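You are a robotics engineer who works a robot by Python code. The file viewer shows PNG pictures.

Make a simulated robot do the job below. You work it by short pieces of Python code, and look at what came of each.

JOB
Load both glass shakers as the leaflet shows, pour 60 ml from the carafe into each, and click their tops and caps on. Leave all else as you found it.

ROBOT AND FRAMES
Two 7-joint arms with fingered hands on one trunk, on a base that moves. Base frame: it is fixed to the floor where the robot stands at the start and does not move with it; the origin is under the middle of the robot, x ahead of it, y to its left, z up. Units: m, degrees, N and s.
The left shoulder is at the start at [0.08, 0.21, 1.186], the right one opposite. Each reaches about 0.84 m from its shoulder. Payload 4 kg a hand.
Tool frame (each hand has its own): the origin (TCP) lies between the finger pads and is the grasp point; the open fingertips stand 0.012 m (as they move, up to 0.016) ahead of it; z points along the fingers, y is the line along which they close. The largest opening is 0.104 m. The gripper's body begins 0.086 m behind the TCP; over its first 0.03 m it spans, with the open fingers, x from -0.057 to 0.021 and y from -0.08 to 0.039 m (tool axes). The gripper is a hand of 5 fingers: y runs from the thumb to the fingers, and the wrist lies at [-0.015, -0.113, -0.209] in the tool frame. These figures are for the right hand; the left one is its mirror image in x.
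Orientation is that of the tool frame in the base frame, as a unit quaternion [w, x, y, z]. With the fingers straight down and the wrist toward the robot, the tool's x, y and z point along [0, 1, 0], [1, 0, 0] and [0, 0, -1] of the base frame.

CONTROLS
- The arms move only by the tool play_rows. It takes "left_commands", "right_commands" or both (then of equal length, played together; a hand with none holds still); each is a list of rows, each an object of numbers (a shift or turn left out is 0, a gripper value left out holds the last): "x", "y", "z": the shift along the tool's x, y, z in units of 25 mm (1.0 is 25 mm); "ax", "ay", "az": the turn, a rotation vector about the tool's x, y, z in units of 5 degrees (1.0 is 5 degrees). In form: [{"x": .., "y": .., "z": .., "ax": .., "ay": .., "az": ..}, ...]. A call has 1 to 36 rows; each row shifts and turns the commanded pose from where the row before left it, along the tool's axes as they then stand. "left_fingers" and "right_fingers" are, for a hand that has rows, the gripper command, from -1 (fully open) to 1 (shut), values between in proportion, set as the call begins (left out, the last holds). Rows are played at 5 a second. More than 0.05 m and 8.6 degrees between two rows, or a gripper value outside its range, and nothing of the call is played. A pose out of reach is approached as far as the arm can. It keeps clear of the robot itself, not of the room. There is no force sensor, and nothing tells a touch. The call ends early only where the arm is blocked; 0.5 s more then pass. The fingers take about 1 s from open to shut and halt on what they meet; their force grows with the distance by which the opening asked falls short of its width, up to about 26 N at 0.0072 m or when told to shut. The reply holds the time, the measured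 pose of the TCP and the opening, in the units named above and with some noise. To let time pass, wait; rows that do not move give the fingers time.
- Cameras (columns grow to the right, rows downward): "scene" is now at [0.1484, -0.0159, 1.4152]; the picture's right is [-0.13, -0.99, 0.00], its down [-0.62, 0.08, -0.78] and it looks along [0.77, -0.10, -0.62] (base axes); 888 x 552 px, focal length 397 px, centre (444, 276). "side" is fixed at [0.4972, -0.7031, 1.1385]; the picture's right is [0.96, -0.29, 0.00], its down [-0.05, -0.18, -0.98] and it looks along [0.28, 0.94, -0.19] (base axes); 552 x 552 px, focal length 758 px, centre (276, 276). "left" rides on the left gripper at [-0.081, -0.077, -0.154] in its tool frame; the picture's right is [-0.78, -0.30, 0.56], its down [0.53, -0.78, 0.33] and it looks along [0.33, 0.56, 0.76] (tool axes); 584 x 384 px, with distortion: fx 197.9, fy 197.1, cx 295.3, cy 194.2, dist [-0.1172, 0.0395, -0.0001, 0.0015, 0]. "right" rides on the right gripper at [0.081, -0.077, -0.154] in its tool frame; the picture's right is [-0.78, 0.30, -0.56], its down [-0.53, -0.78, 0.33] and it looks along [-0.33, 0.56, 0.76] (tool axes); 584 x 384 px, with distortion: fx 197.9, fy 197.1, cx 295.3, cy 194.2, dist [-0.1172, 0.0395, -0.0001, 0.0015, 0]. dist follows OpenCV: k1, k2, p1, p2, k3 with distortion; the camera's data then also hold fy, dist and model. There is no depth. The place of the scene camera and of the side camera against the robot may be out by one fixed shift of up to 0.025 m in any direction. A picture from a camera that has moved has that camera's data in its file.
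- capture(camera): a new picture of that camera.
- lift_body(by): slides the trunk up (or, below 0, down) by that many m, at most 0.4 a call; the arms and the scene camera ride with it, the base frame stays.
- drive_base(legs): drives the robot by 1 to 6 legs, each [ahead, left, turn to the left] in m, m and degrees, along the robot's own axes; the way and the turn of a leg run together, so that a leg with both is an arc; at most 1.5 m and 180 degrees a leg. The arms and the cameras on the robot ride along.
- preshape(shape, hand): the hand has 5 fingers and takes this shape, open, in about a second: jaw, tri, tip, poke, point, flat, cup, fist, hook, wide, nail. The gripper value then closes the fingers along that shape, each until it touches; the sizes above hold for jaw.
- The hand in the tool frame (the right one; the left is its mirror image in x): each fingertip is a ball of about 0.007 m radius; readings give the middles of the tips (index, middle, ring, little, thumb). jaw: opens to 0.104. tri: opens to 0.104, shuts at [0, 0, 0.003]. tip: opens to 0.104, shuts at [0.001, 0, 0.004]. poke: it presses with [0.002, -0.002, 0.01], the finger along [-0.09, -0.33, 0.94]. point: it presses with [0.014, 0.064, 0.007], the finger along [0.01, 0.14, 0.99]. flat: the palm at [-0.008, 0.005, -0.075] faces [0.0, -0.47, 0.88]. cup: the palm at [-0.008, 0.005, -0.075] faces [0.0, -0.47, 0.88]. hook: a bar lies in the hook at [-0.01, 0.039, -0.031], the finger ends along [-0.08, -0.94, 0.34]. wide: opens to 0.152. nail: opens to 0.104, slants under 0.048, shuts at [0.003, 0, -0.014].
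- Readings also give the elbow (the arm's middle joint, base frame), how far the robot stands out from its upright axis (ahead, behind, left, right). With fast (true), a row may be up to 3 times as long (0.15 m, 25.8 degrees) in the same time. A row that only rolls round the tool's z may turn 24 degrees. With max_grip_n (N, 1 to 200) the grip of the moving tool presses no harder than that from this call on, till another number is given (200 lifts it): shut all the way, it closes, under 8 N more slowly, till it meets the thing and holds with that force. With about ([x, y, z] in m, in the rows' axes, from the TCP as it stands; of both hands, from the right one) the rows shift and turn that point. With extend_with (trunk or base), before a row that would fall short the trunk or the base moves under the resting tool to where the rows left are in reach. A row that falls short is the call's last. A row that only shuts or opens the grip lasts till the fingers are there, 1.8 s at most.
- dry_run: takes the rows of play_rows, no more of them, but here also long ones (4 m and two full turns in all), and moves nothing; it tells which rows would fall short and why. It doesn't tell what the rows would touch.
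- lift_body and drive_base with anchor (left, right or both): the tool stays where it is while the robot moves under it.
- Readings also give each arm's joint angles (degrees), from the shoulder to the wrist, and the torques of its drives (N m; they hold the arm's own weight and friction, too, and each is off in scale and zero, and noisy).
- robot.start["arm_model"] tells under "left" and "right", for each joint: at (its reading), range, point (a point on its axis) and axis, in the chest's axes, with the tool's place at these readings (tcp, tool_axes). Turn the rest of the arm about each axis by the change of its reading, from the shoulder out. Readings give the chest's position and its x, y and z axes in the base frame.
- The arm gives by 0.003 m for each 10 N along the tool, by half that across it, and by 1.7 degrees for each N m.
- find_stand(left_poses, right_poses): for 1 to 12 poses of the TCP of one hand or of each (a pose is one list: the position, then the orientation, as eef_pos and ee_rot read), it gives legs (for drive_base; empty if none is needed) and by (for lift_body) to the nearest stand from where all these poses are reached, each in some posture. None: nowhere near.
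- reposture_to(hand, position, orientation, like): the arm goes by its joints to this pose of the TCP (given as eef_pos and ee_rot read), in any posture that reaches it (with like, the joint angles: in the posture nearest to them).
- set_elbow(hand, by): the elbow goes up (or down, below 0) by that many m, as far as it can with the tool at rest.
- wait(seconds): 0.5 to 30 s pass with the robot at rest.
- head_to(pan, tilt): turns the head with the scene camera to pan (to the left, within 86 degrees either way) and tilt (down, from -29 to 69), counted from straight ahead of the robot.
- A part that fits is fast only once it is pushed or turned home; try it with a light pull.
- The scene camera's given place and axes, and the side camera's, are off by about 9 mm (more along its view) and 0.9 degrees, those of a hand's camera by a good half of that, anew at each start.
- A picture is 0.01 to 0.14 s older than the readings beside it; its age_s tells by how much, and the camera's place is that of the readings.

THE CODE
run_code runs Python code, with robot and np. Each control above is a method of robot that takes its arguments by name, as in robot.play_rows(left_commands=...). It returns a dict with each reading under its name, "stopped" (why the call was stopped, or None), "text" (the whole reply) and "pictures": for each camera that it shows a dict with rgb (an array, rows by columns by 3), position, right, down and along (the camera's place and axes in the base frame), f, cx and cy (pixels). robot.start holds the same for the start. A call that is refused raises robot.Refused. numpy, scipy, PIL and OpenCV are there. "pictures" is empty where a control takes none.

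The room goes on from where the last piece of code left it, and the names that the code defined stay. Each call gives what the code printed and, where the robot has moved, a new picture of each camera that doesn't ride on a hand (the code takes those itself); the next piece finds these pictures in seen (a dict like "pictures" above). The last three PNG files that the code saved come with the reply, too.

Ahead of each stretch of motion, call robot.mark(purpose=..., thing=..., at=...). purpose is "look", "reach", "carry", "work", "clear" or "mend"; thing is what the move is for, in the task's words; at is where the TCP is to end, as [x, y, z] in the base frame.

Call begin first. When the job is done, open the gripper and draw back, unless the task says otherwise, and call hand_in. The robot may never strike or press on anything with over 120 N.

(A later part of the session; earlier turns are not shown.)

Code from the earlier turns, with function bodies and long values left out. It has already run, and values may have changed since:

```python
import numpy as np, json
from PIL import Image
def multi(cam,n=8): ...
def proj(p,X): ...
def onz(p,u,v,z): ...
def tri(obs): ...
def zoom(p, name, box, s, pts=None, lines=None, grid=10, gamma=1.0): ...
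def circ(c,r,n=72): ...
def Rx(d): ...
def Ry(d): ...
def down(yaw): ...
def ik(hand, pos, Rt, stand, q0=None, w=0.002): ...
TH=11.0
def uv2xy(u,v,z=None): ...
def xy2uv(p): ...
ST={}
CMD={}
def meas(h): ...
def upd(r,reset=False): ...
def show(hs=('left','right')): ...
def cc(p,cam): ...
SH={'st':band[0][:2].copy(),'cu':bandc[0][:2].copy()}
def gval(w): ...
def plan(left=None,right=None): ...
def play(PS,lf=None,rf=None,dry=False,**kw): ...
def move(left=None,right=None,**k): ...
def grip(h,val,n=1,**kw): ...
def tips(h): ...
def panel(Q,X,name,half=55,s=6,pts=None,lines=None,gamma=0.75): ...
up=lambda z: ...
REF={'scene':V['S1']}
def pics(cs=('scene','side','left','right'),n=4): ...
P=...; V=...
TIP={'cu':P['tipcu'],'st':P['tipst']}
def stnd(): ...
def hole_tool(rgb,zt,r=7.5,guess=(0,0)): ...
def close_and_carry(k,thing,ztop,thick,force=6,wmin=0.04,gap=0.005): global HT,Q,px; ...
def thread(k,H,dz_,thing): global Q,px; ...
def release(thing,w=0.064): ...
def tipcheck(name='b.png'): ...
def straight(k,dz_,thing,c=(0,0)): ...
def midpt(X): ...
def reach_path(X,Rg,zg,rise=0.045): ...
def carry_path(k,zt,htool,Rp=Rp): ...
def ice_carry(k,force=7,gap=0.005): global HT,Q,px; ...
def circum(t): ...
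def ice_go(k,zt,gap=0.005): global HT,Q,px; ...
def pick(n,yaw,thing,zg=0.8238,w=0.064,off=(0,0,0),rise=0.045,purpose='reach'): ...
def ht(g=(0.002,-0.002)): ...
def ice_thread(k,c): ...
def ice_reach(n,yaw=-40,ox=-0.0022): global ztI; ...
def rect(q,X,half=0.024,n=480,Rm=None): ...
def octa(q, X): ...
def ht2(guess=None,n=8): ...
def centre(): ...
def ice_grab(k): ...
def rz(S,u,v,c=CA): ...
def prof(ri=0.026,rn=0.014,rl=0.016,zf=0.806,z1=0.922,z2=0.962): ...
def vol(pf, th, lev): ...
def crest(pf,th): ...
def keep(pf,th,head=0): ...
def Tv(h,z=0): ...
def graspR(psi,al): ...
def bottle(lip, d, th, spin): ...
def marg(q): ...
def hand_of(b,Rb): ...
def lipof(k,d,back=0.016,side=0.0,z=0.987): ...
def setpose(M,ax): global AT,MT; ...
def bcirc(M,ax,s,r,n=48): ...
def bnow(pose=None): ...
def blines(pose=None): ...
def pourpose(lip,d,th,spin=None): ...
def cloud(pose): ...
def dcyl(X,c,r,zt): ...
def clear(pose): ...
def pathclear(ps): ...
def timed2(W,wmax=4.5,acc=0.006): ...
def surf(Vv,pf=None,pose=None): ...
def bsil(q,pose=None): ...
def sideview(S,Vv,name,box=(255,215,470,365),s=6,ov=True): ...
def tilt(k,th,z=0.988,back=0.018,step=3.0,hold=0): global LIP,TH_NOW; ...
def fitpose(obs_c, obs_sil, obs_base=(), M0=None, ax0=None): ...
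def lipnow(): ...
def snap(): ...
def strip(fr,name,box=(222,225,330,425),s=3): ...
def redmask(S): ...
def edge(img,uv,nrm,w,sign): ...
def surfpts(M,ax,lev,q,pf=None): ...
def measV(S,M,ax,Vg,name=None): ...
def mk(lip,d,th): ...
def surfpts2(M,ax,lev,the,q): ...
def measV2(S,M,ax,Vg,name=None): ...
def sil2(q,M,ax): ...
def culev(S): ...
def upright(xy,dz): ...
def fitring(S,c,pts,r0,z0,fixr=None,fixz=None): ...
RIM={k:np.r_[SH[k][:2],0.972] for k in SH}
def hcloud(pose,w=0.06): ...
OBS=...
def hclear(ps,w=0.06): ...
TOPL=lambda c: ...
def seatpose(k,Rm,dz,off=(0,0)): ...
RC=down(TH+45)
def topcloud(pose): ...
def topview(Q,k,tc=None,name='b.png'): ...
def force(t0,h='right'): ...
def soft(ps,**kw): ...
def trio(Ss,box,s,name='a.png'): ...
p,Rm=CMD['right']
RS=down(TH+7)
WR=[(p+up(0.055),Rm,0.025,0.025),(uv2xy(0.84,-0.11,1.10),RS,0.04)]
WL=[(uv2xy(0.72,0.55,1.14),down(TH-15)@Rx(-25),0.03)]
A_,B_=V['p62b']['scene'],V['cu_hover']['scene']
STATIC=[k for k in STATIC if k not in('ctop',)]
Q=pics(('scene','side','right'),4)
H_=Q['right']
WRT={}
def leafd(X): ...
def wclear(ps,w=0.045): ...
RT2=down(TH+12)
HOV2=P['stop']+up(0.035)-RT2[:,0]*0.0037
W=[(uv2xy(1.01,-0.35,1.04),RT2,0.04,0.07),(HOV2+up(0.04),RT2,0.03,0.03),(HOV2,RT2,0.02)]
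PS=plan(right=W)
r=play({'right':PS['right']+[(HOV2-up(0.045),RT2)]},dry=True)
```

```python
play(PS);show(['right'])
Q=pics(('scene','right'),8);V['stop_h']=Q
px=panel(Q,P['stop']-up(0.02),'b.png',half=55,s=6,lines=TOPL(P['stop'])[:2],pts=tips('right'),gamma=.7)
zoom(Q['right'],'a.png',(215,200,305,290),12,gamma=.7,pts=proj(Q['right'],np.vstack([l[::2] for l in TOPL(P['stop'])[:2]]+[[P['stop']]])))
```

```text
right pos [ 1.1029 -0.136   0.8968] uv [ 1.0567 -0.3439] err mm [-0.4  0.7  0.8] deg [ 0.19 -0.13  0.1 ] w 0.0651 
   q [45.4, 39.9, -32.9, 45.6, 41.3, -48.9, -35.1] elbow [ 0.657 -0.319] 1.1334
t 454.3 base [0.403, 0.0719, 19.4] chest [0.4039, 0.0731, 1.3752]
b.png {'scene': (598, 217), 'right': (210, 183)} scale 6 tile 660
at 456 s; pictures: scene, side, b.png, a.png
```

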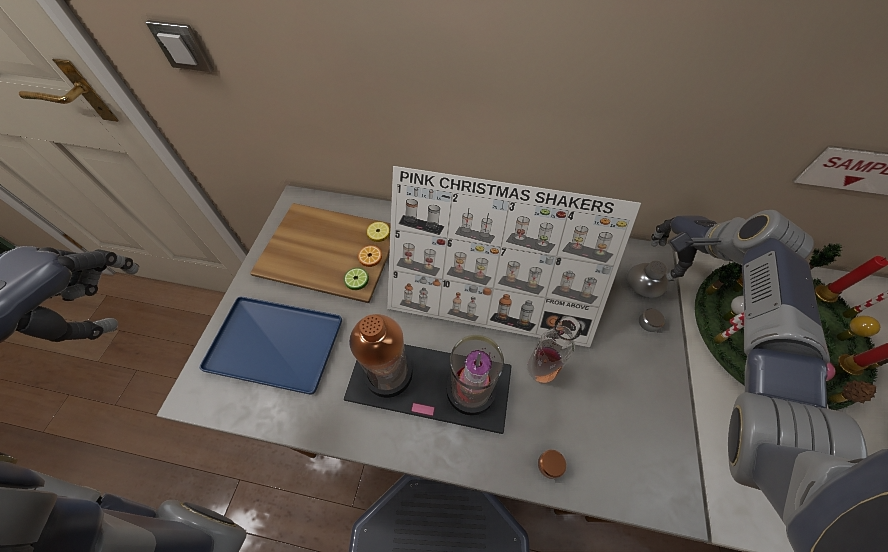

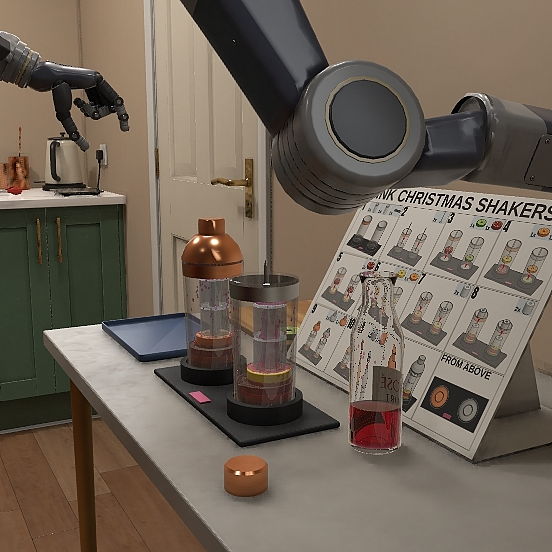

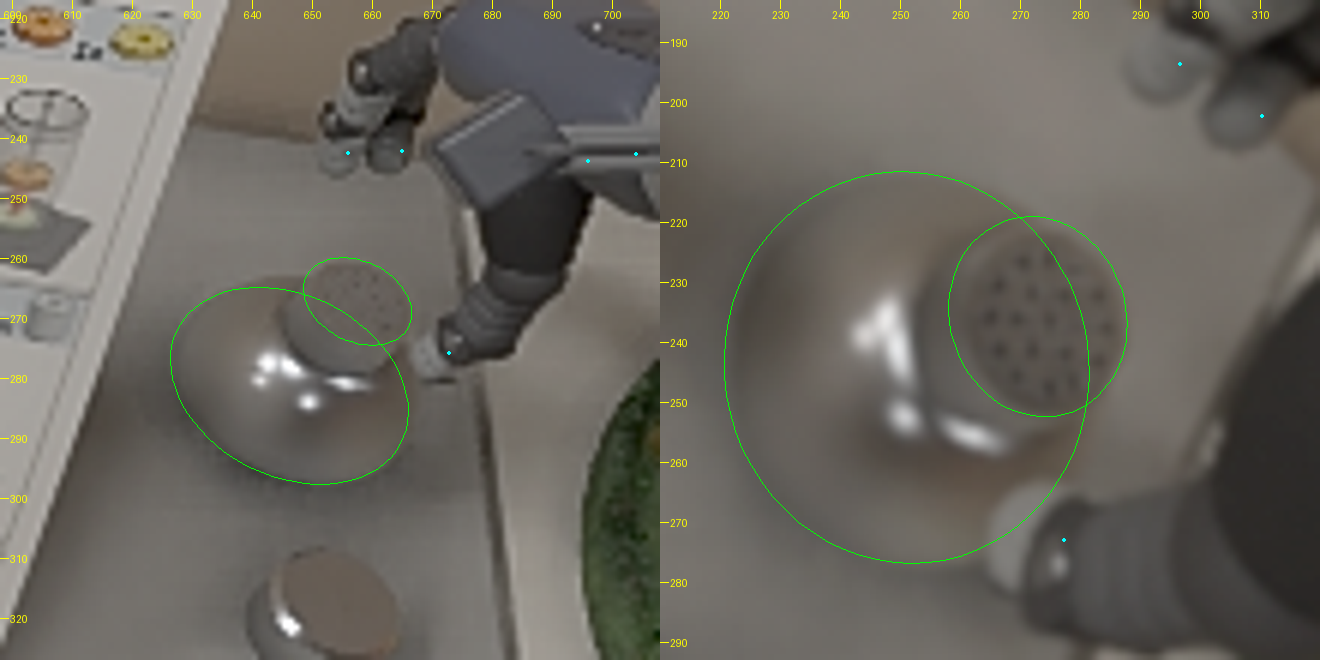

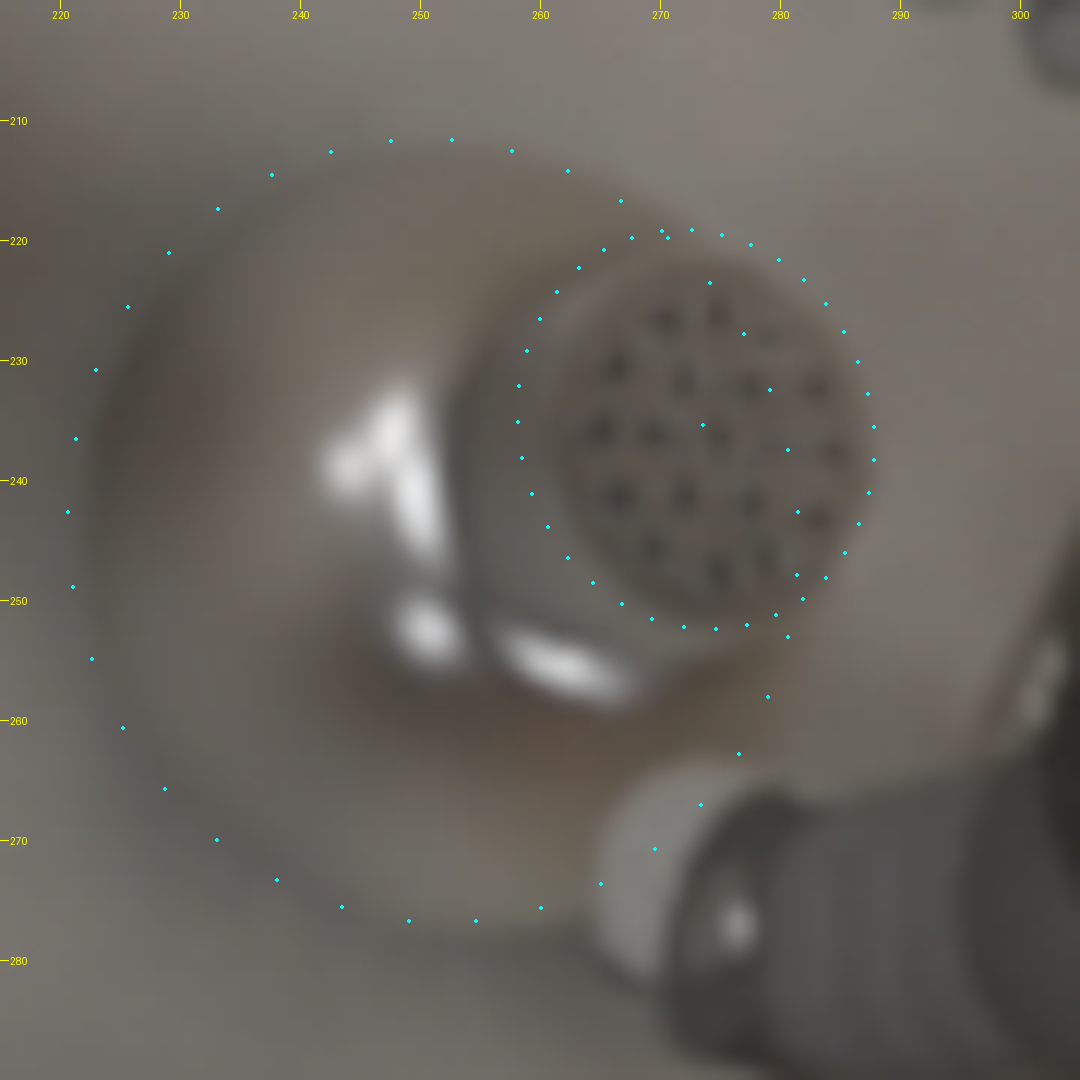

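```python
P['stop'][2]=0.8624
X=onz(Q['right'],275-0.6,236.4-0.5,0.8624);print(X-P['stop'])
P['stop']=(P['stop']+X)/2
G=np.r_[(P['stop']-RT2[:,0]*0.0037)[:2],0.853]
move(right=[(G,RT2,0.015)])
grip('right',1.0,max_grip_n=200);show(['right']);print(ST['right_fingertips'])
Q=pics(('scene','right'),6)
a=zoom(Q['right'],None,(217,165,349,297),5,gamma=.7);b=zoom(V['top_g']['right'],None,(217,165,349,297),5,gamma=.7)
o=Image.new('RGB',(1320,660));o.paste(a,(0,0));o.paste(b,(660,0));o.save('a.png')
TT=RT2.T@(P['stop']-G);print(TT)
RC=down(TH+50)
W=[(G+up(0.09),RT2,0.025,0.04),(uv2xy(0.95,-0.335,1.06),down(TH+18),0.035,0.06),(uv2xy(0.85,-0.2,1.085),down(TH+30),0.04,0.05),(seatpose('st',RC,0.06)[0],RC,0.04,0.025),(*seatpose('st',RC,0.016),0.015)]
PS=plan(right=W);OBS['cu']=(SH['cu'],0.042,1.03)
print(wclear(PS['right']),'top-leaf',min(leafd(topcloud(p_)) for p_ in PS['right']),{k:round(min(dcyl(topcloud(p_),*OBS[k]) for p_ in PS['right'])*1000) for k in('carafe','cu')},'tip',min(dcyl(topcloud(p_),TIP['st'],0.003,0.995) for p_ in PS['right']),hclear(PS['right'],0.03))
r=play(PS,dry=True)
```

```text
[-0.0004 -0.0007  0.    ]
right pos [ 1.1042 -0.1377  0.8546] uv [ 1.0576 -0.3459] err mm [ 1.1 -0.6  1.6] deg [ 0.19 -0.13  0.1 ] w 0.0289 
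   q [42.1, 40.9, -31.2, 34.8, 46.1, -41.5, -42.1] elbow [ 0.664 -0.31 ] 1.1385
t 462.6 base [0.403, 0.0719, 19.4] chest [0.404, 0.0731, 1.3752]
[[0.0085, 0.0191, 0.004], [-0.0089, 0.0186, 0.0032], [-0.025, -0.0073, -0.0581], [-0.0356, -0.0079, -0.0639], [0.0001, -0.0229, 0.0019]]
[ 0.0037  0.     -0.0094]
{'leaf': 40, 'cane': 60, 'ball': 121, 'short': 147, 'candle': 136} top-leaf 0.06604954759703345 {'carafe': 38, 'cu': 76} tip 0.030275778619870224 {'carafe': 79, 'ctopneck': 160, 'ctopdome': 150, 'st': 27, 'cu': 75}
22 rows; every row is in reach
right fingertips at the last pose, as now bent (base frame): [[0.737, 0.158, 1.03], [0.752, 0.15, 1.03], [0.755, 0.122, 1.1], [0.765, 0.115, 1.105], [0.724, 0.117, 1.031]]
at 465 s; pictures: scene, side, a.png
```

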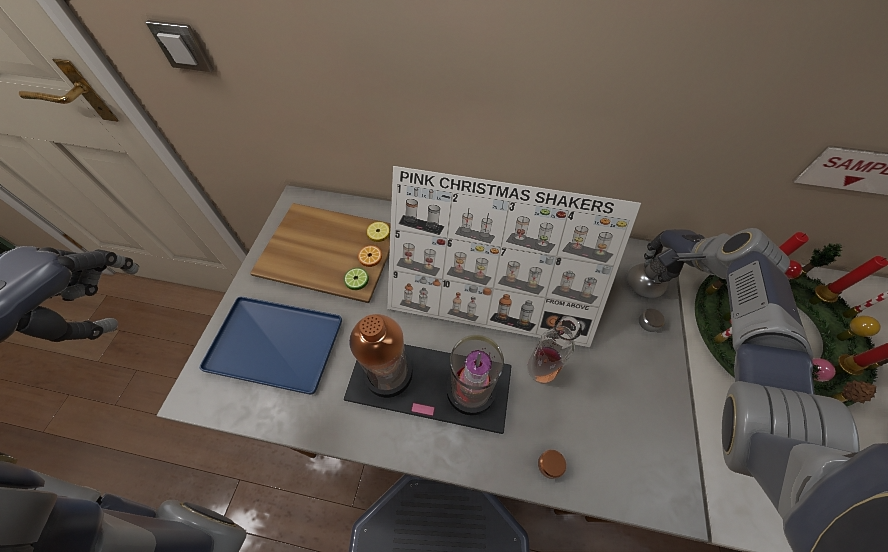

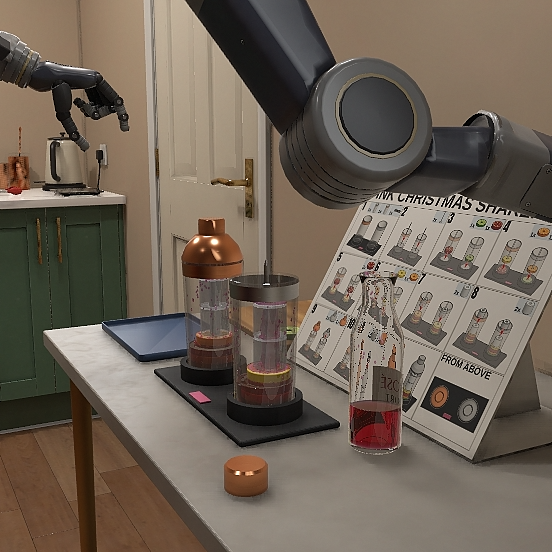

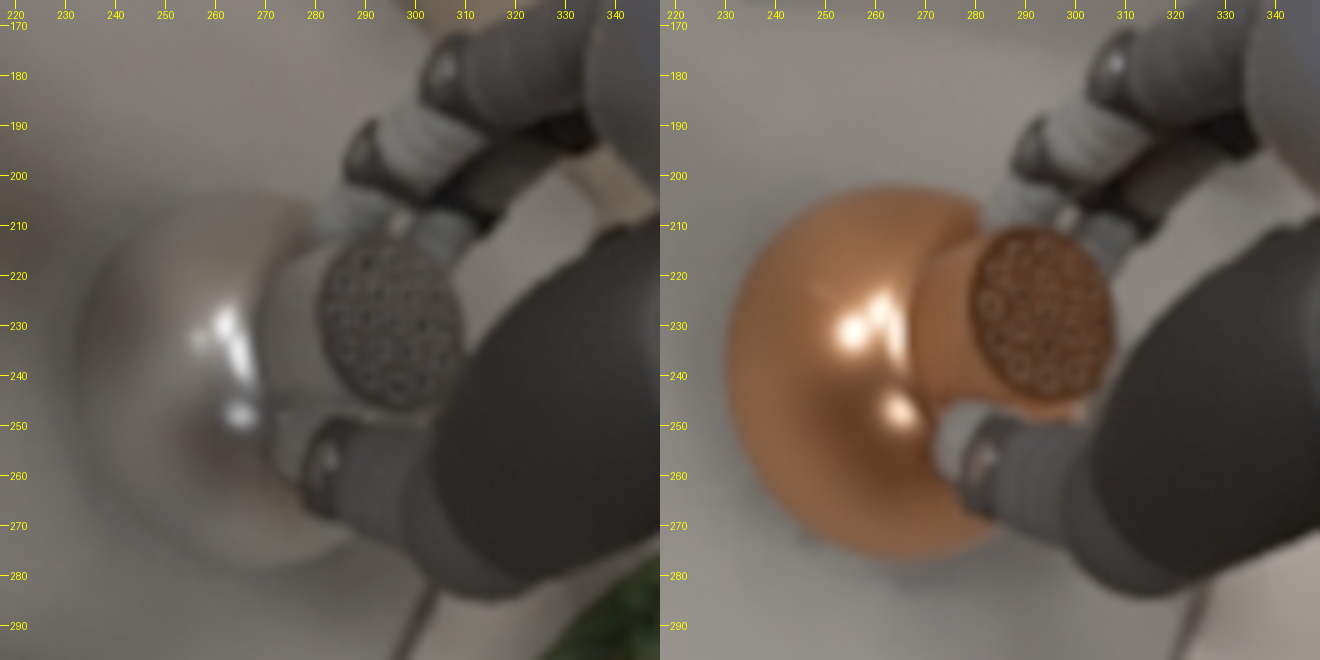

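```python
TT=TT+[-0.0012,-0.0008,0.0005]
W[3]=(seatpose('st',RC,0.06)[0],RC,0.04,0.025);W[4]=(*seatpose('st',RC,0.016),0.015)
robot.mark(purpose='carry',thing='steel top',at=seatpose('st',RC,0)[0].tolist())
move(right=W);show(['right'])
Q=pics(('scene','side','right'),8);V['st_hover']=Q;topview(Q,'st')
```

```text
right pos [0.7372 0.1375 1.0357] uv [ 0.7499 -0.0057] err mm [3.  0.  1.4] deg [ 0.28  0.16 -0.43] w 0.0236 
   q [43.0, -14.2, -57.7, 126.3, 6.3, -86.0, -29.5] elbow [ 0.441 -0.167] 1.0892
t 470.9 base [0.403, 0.0719, 19.4] chest [0.4019, 0.0732, 1.3745]
at 474 s; pictures: scene, side, b.png
```

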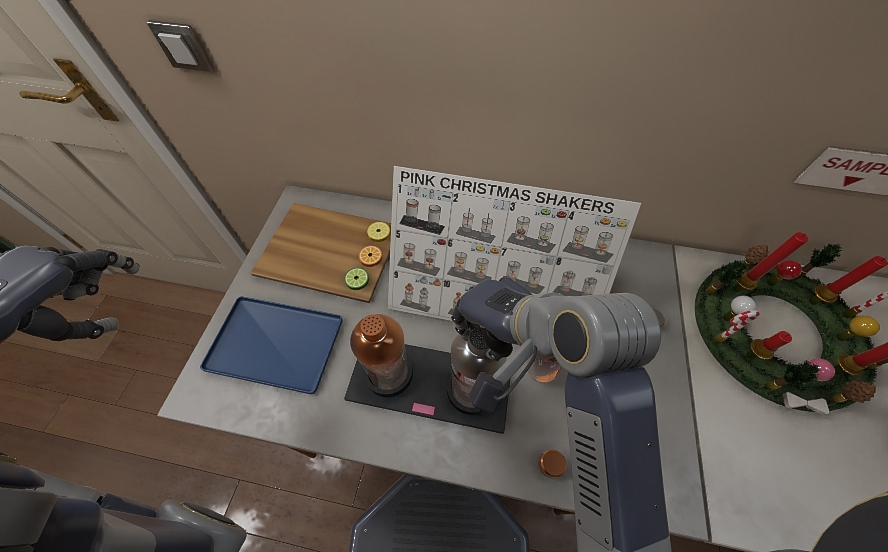

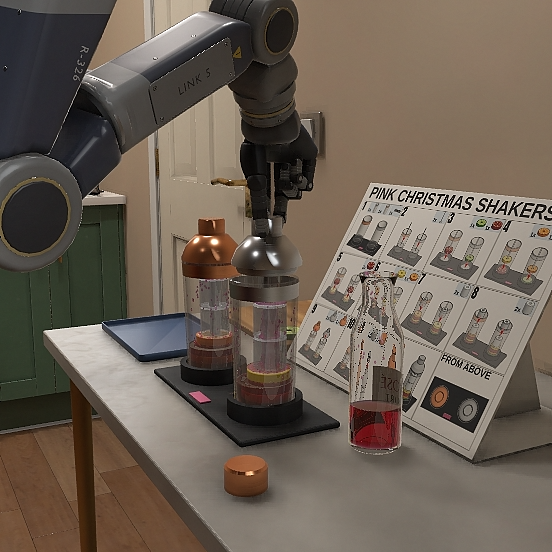

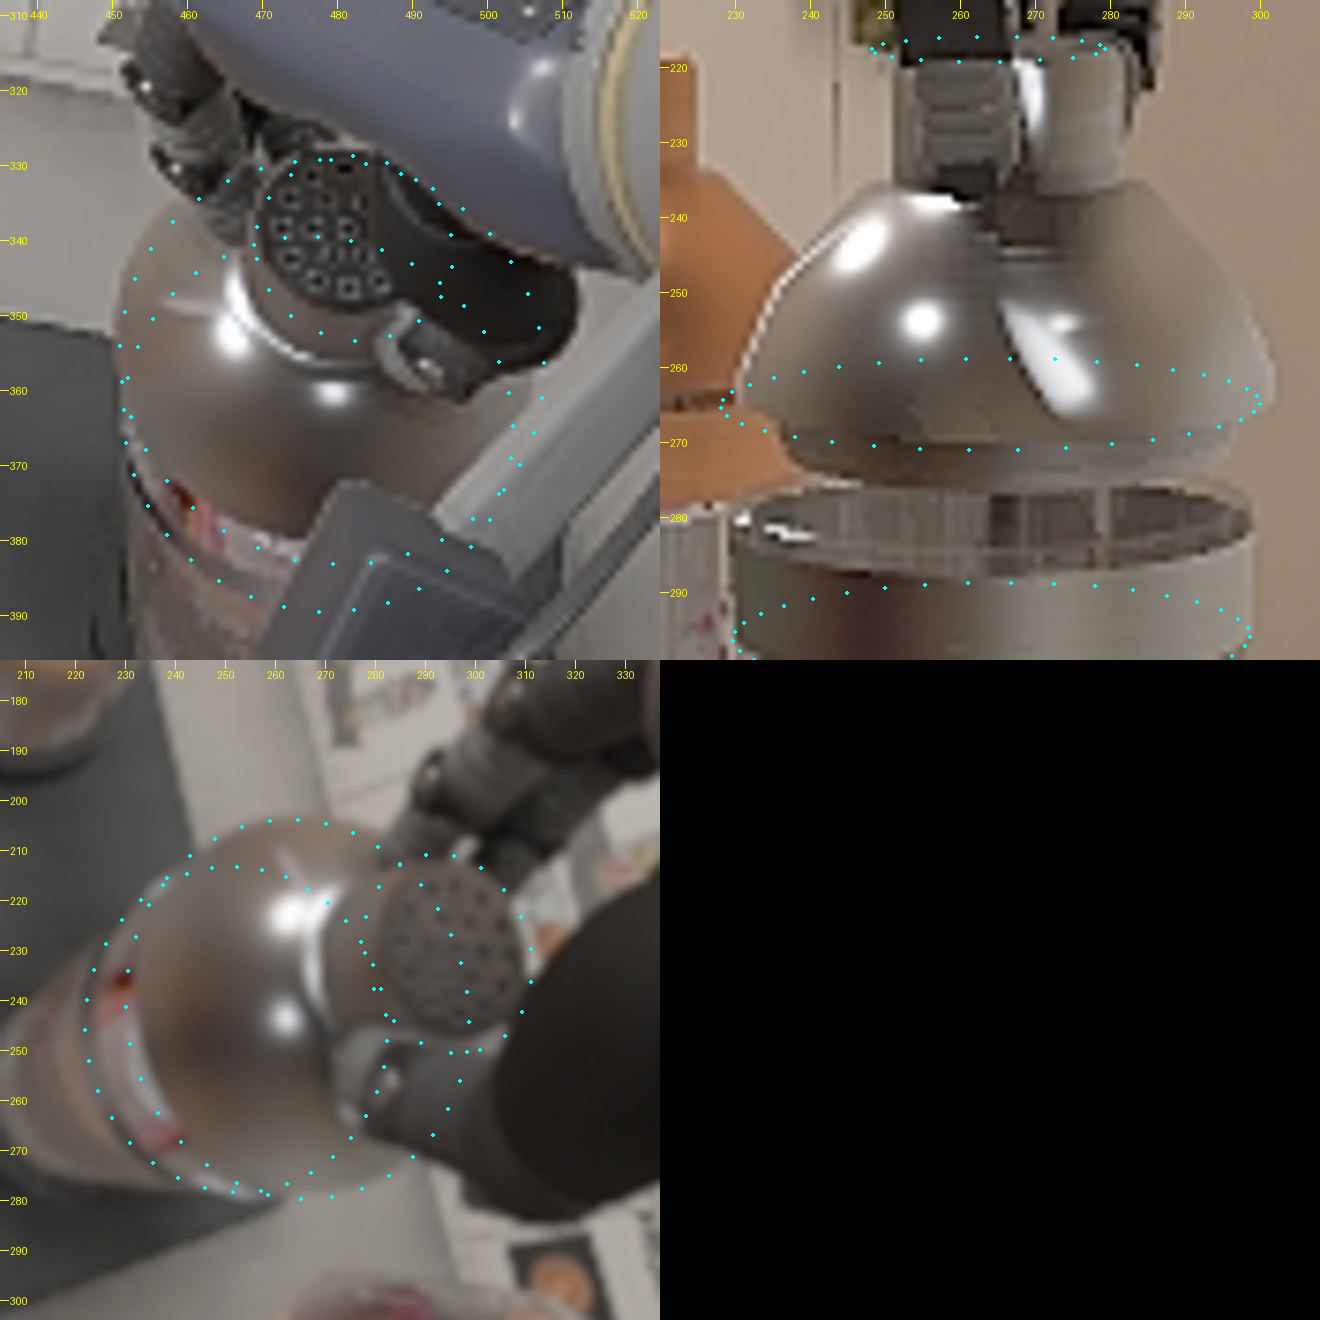

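```python
robot.mark(purpose='work',thing='click the steel top on',at=seatpose('st',RC,0)[0].tolist())
OFF=np.array([-0.0021,-0.0009])
move(right=[(*seatpose('st',RC,0.0105,OFF),0.004)]);show(['right'])
Q=pics(('scene','side','right'),6);topview(Q,'st',RIM['st']+up(0.0552+0.0115))
```

```text
right pos [0.7337 0.1384 1.0291] uv [ 0.7466 -0.0041] err mm [1.6 1.8 0.3] deg [ 0.28  0.16 -0.43] w 0.0232 
   q [42.1, -16.6, -55.8, 126.1, 5.5, -84.5, -31.6] elbow [ 0.427 -0.163] 1.09
t 474.3 base [0.403, 0.0719, 19.4] chest [0.4016, 0.0732, 1.3745]
at 476 s; pictures: scene, side, b.png
```

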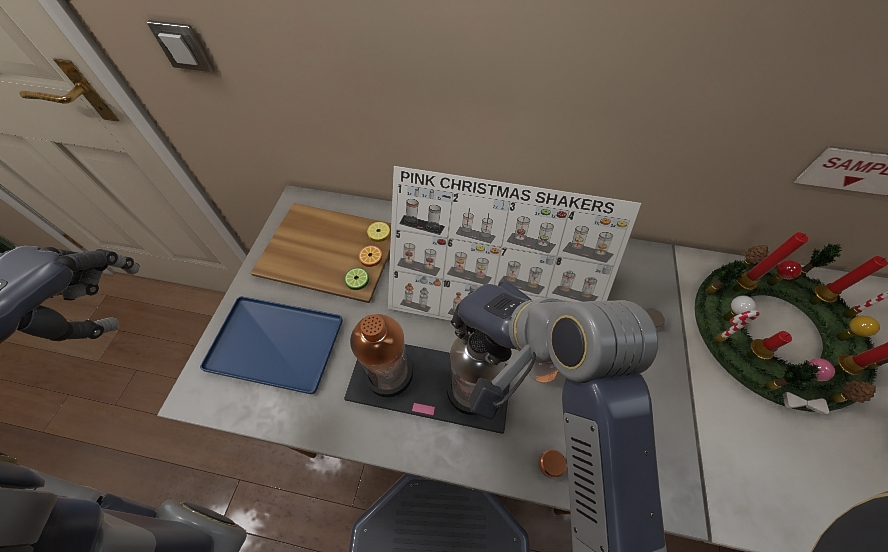

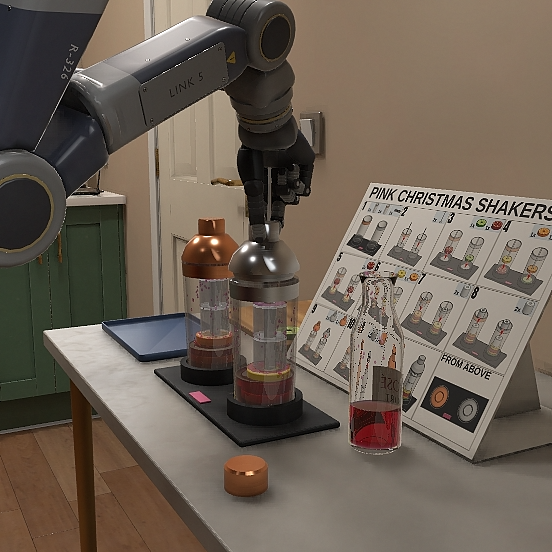

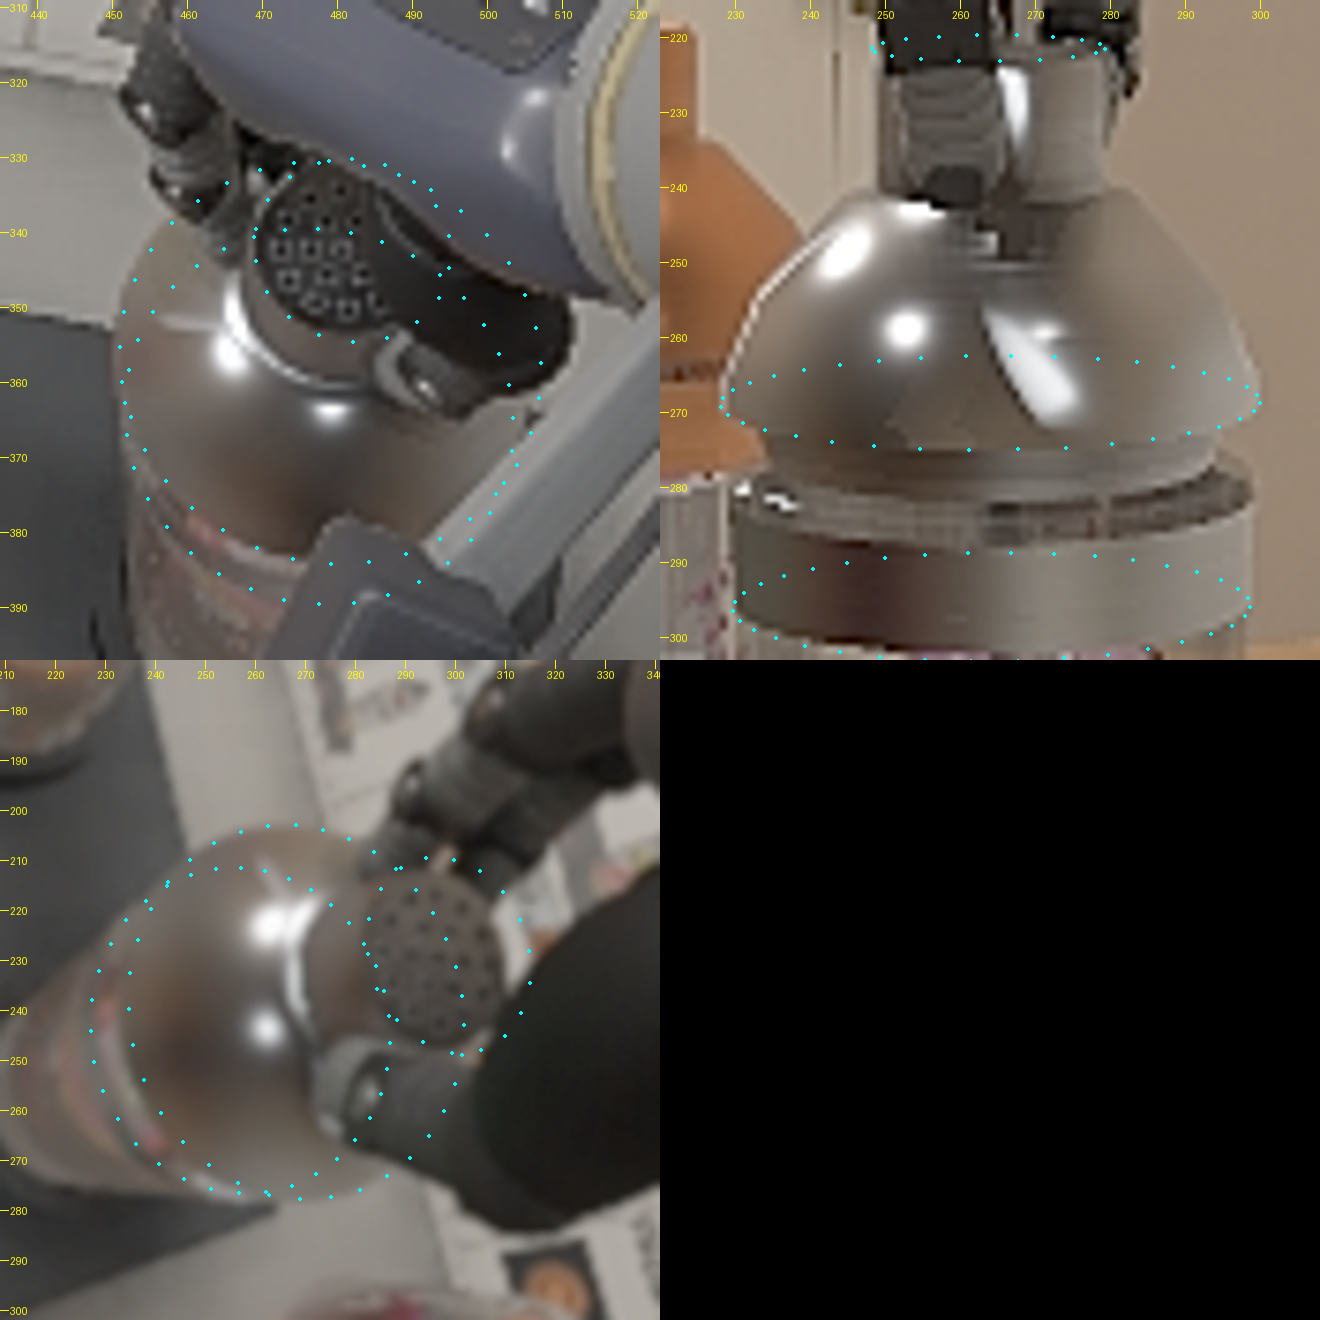

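```python
move(right=[(*seatpose('st',RC,0.002,OFF),0.004)]);t0=np.array(ST['right_joint torques']);show(['right'])
S_a=cc(multi('side',2),'side')
if meas('right')[0][2]-CMD['right'][0][2]<0.003:
    soft([seatpose('st',RC,z,OFF) for z in(-0.001,-0.005,-0.009,-0.012,-0.012)]);show(['right']);print('F',force(t0),ST['right_fingertips'])
S_b=cc(multi('side',2),'side')
trio([S_a,S_b],(222,215,306,320),7.8)
```

```text
right pos [0.7324 0.1379 1.0202] uv [ 0.7453 -0.0044] err mm [ 0.3  1.3 -0.1] deg [ 0.14  0.08 -0.43] w 0.0231 
   q [41.4, -18.2, -54.1, 124.9, 5.3, -82.4, -33.3] elbow [ 0.422 -0.159] 1.0945
t 480.3 base [0.403, 0.0719, 19.4] chest [0.4016, 0.0729, 1.3745]
right pos [0.7333 0.1377 1.0172] uv [ 0.7461 -0.0048] err mm [ 1.2  1.1 10.9] deg [ 0.91 -0.59 -0.43] w 0.0247 
   q [40.7, -19.7, -52.1, 124.7, 5.8, -80.4, -35.2] elbow [ 0.413 -0.156] 1.0987
t 481.9 base [0.403, 0.0719, 19.4] chest [0.4007, 0.0731, 1.3756]
F [ -1.3   0.2 -24.2] [[0.0085, 0.0178, 0.0038], [-0.0086, 0.0194, 0.0033], [-0.025, -0.0038, -0.065], [-0.0366, -0.0041, -0.0704], [-0.0002, -0.0233, 0.0023]]
at 482 s; pictures: scene, side, a.png
```

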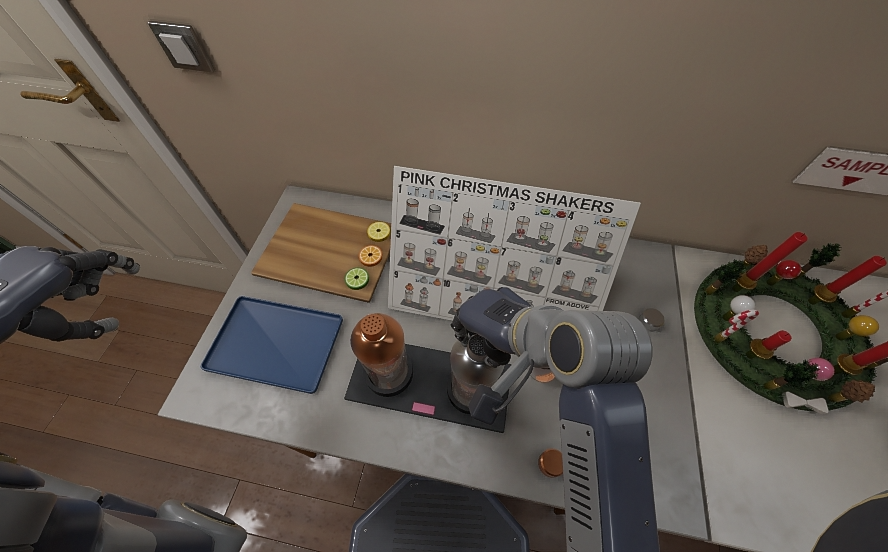

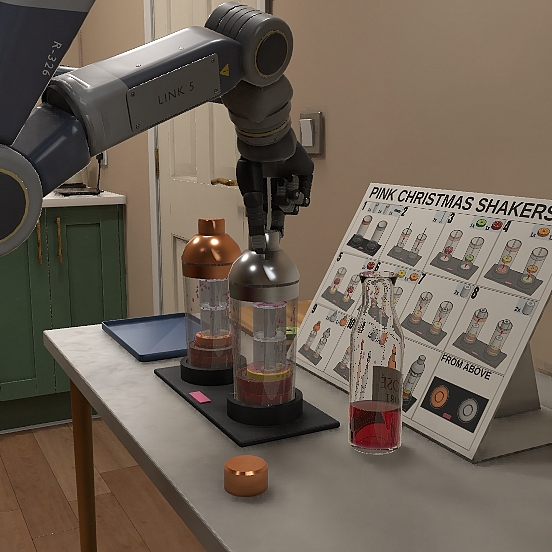

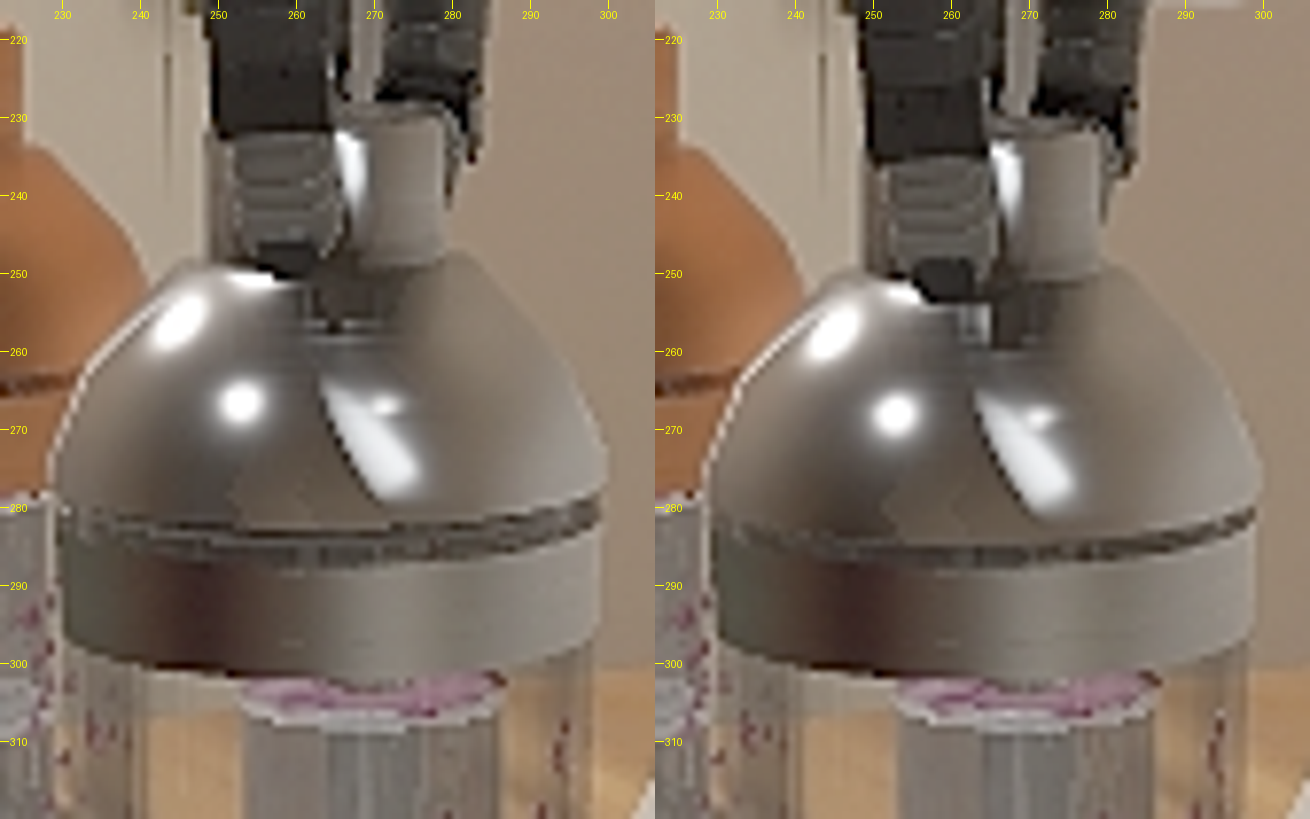

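```python
soft([seatpose('st',RC,z,OFF) for z in(-0.007,-0.002,0.002,0.004,0.006)]);show(['right']);print('F',force(t0))
S_c=cc(multi('side',3),'side')
trio([S_b,S_c],(220,220,310,430),5.6)
```

```text
right pos [0.7317 0.1375 1.0237] uv [ 0.7445 -0.0046] err mm [-0.4  0.9 -0.6] deg [ 0.14  0.08 -0.29] w 0.0234 
   q [40.9, -17.8, -53.9, 125.4, 5.5, -83.0, -32.8] elbow [ 0.423 -0.161] 1.0924
t 486.8 base [0.403, 0.0719, 19.4] chest [0.4025, 0.0736, 1.3753]
F [ 1.7 -0.5  7.2]
at 487 s; pictures: scene, side, a.png
```

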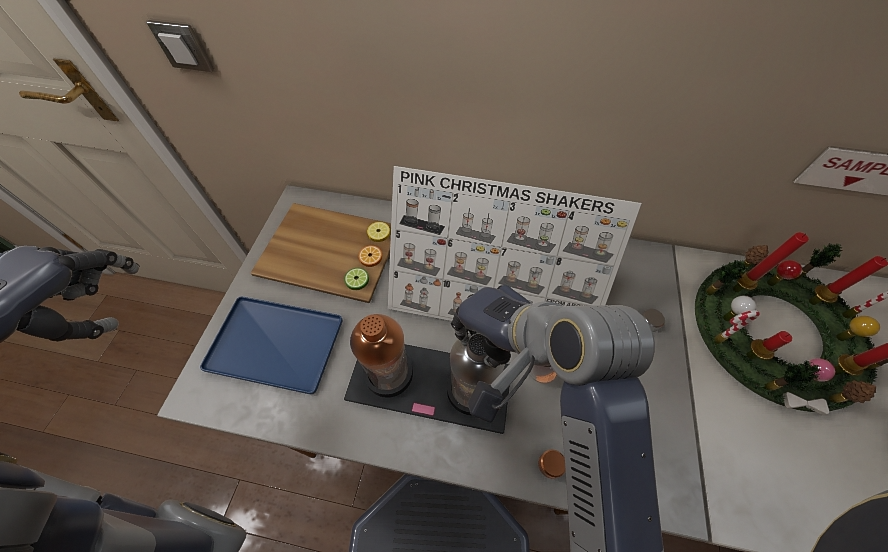

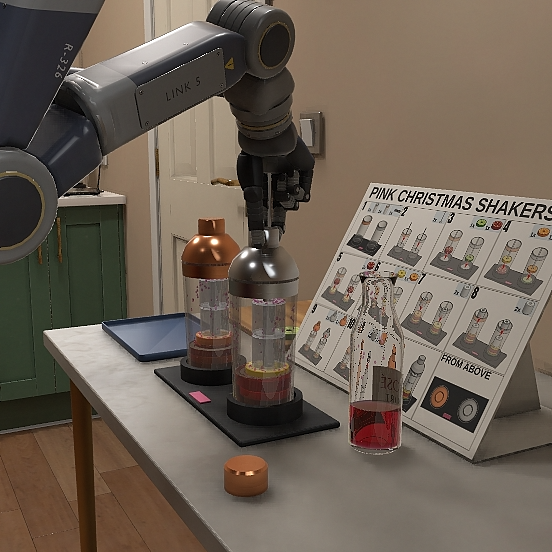

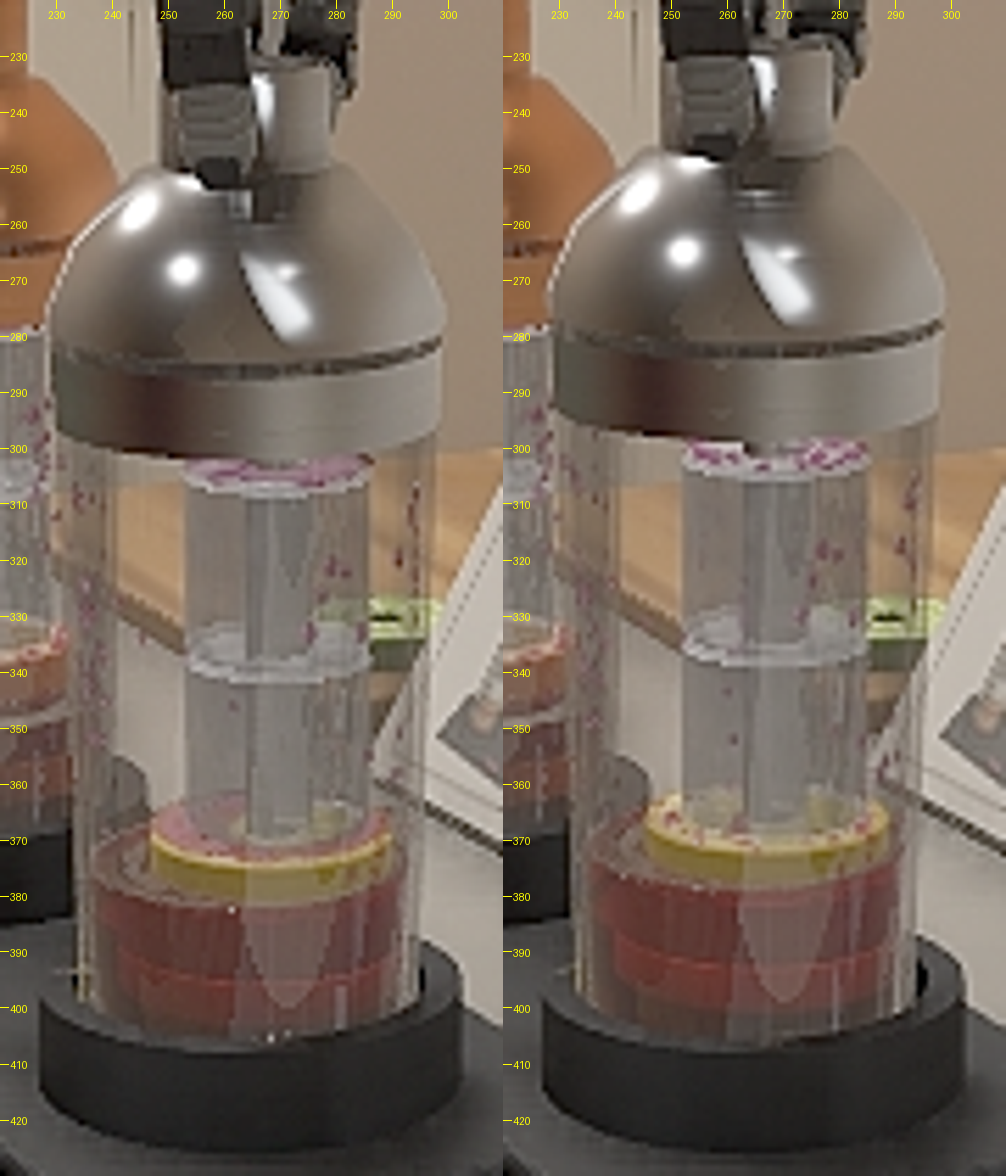

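```python
soft([seatpose('st',RC,z,OFF) for z in(0.003,0.0)])
robot.mark(purpose='clear',thing='steel top',at=(CMD['right'][0]+up(0.04)).tolist())
grip('right',gval(0.068))
OBS['st']=(SH['st'],0.042,1.03);OBS.pop('ctopneck');OBS.pop('ctopdome')
p,Rm=CMD['right'];RK=down(TH+50);HK=P['cap']+up(0.035)-RK[:,0]*0.003
W=[(p+up(0.05),Rm,0.025,0.02),(np.r_[HK[:2],1.05],RK,0.04,0.06),(HK,RK,0.035)]
PS=plan(right=W);print(hclear(PS['right'][4:],0.045))
r=play({'right':PS['right']+[(HK-up(0.042),RK)]},dry=True)
if 'every row is in reach' in r['text']:
    robot.mark(purpose='reach',thing='copper cap',at=(P['cap']-up(0.006)).tolist())
    play(PS);show(['right'])
    Q=pics(('scene','side','right'),8);V['cap_h']=Q
    CAPL=lambda c:[circ(c,0.0195),circ(c-up(0.0235),0.0215)]
    px=panel(Q,P['cap']-up(0.005),'b.png',half=44,s=7.5,pts=np.vstack([l[::2] for l in CAPL(P['cap'])]),gamma=.7)
```

```text
{'carafe': 61, 'st': 17, 'cu': 146}
15 rows; every row is in reach
right fingertips at the last pose, as now bent (base frame): [[0.681, 0.008, 0.812], [0.697, 0.0, 0.812], [0.687, -0.05, 0.871], [0.696, -0.057, 0.878], [0.648, -0.069, 0.813]]
SHORT ['right'] clock: 496.1
left_eef_pos: [0.5822, 0.5489, 1.1405]
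left_ee_rot: [0.147, 0.665, 0.715, 0.16]
left_grip_width: 0.0545
left_shape: tip
left_fingertips: [[-0.0005, 0.0338, 0.0045], [0.0079, -0.0051, -0.0469], [0.0251, -0.0071, -0.0553], [0.036, -0.0093, -0.0604], [0.0002, -0.0355, 0.003]]
left_joint angles: [91.6, 10.6, -18.8, 119.3, 69.6, -103.9, -53.0]
left_joint torques: [0.0, 4.43, 0.27, 3.9, 0.9, 0.8, 0.03]
left_elbow: [0.3895, 0.3318, 1.0789]
right_eef_pos: [0.6879, 0.0205, 1.0572]
right_ee_rot: [0.001, 0.251, 0.968, 0.003]
right_grip_width: 0.0697
right_shape: tri
right_fingertips: [[0.008
Traceback (most recent call last):
  File "code140", line 11, in <module>
    play(PS);show(['right'])
    ~~~~^^^^
  File "code16", line 60, in play
    raise RuntimeError('short')
RuntimeError: short
at 496 s; pictures: scene, side
```

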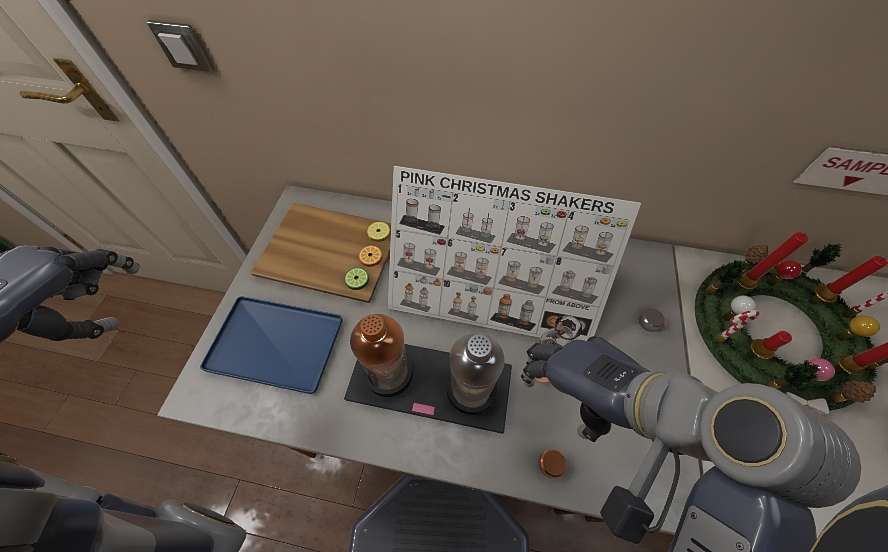

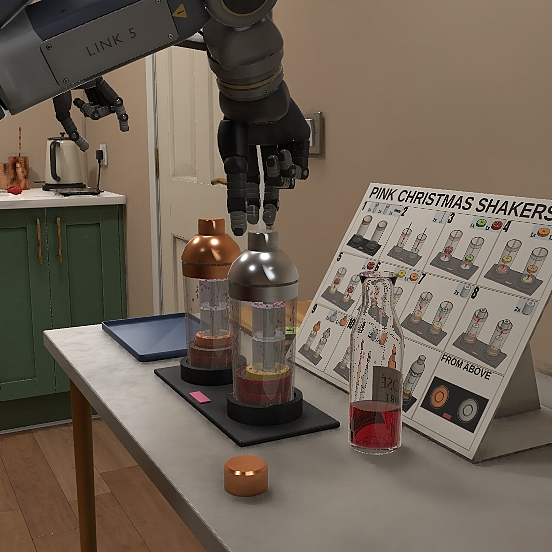

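```python
print(ST['text'][600:]);show(['right'])
```

```text
, 0.0408, 0.0039], [-0.0091, 0.0414, 0.004], [-0.0252, -0.0074, -0.0544], [-0.0365, -0.0083, -0.0613], [0.0002, -0.0421, 0.0037]]
right_joint angles: [32.1, -31.2, -13.1, 144.0, 26.3, -94.6, -56.8]
right_joint torques: [5.74, -6.89, -0.23, 6.03, 0.74, 0.32, 0.09]
right_elbow: [0.3772, -0.0665, 1.129]
right hand out of reach, approached as far as the arm can: row 6 (row 6: the arm would meet the robot's body; short by 0.009 m and 0.0 degrees)
right joints allow a turn about the tool's z of: [0.0, -30.0]
trunk travel left (down, up): [-0.75, 0.09]
robot x, y, heading: [0.403, 0.0719, 19.4]
stands out: [0.372, 0.27, 0.51, 0.298]
chest position: [0.4024, 0.0734, 1.3751]
chest axes: [[0.9431, 0.3326, -0.0008], [-0.3326, 0.9431, -0.0006], [0.0006, 0.0009, 1.0]]
head pan, tilt: [3.1, 57.9]
right pos [0.6879 0.0205 1.0572] uv [ 0.6792 -0.1111] err mm [0. 0. 0.] deg [0. 0. 0.] w 0.0697 
   q [32.1, -31.2, -13.1, 144.0, 26.3, -94.6, -56.8] elbow [ 0.358 -0.137] 1.129
t 496.1 base [0.403, 0.0719, 19.4] chest [0.4024, 0.0734, 1.3751]
at 496 s; pictures: none, as the robot has not moved
```

```python
for yaw in(50,60,70):
    RK=down(TH+yaw);HK=P['cap']+up(0.035)-RK[:,0]*0.003
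    W=[(np.r_[(HK+Tv(0)*0.025)[:2],0.97],RK,0.035,0.06),(HK,RK,0.03)]
    PS=plan(right=W);print(yaw,hclear(PS['right'],0.045));r=play({'right':PS['right']+[(HK-up(0.042),RK)]},dry=True)
    q=np.array(ST['right_joint angles'])
    for p_ in PS['right'][::3]+[(HK-up(0.042),RK)]:
        q,e,el=ik('right',*p_,stnd(),q);print('   ',np.round(q),np.round([*xy2uv(el),el[2]],2))
```

```text
50 {'carafe': 34, 'st': 31, 'cu': 177}
11 rows; every row is in reach
right fingertips at the last pose, as now bent (base frame): [[0.68, 0.006, 0.81], [0.696, -0.002, 0.81], [0.686, -0.052, 0.869], [0.695, -0.058, 0.876], [0.647, -0.071, 0.811]]
    [ 32. -31. -13. 143.  26. -94. -58.] [ 0.36 -0.14  1.13]
    [ 35. -36.  -1. 131.  35. -85. -76.] [ 0.34 -0.12  1.14]
    [ 35. -38.   3. 115.  40. -74. -90.] [ 0.34 -0.11  1.15]
    [ 35. -38.   4. 108.  42. -69. -95.] [ 0.34 -0.11  1.15]
    [  35.  -35.    3.   98.   44.  -64. -100.] [ 0.35 -0.12  1.14]
60 {'carafe': 35, 'st': 31, 'cu': 177}
11 rows; every row is in reach
right fingertips at the last pose, as now bent (base frame): [[0.673, 0.008, 0.81], [0.69, 0.003, 0.81], [0.689, -0.048, 0.869], [0.699, -0.053, 0.876], [0.654, -0.073, 0.811]]
    [ 32. -31. -13. 143.  27. -94. -58.] [ 0.36 -0.14  1.13]
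    [ 34. -32.  -0. 129.  37. -92. -80.] [ 0.36 -0.13  1.13]
    [ 34. -34.   4. 114.  40. -81. -95.] [ 0.35 -0.12  1.14]
    [  34.  -34.    4.  106.   41.  -76. -100.] [ 0.35 -0.12  1.14]
    [  34.  -32.    4.   97.   42.  -71. -105.] [ 0.36 -0.13  1.13]
70 {'carafe': 38, 'st': 32, 'cu': 176}
11 rows; every row is in reach
right fingertips at the last pose, as now bent (base frame): [[0.666, 0.009, 0.81], [0.683, 0.007, 0.81], [0.691, -0.044, 0.869], [0.702, -0.046, 0.876], [0.661, -0.075, 0.811]]
    [ 32. -31. -13. 143.  27. -95. -58.] [ 0.36 -0.14  1.13]
    [ 33. -28.  -0. 128.  37. -98. -83.] [ 0.37 -0.14  1.12]
    [  32.  -30.    4.  112.   39.  -88. -100.] [ 0.37 -0.14  1.12]
    [  32.  -30.    4.  105.   39.  -83. -105.] [ 0.36 -0.13  1.13]
    [  32.  -28.    4.   96.   40.  -77. -110.] [ 0.37 -0.14  1.12]
at 501 s; pictures: scene, side
```

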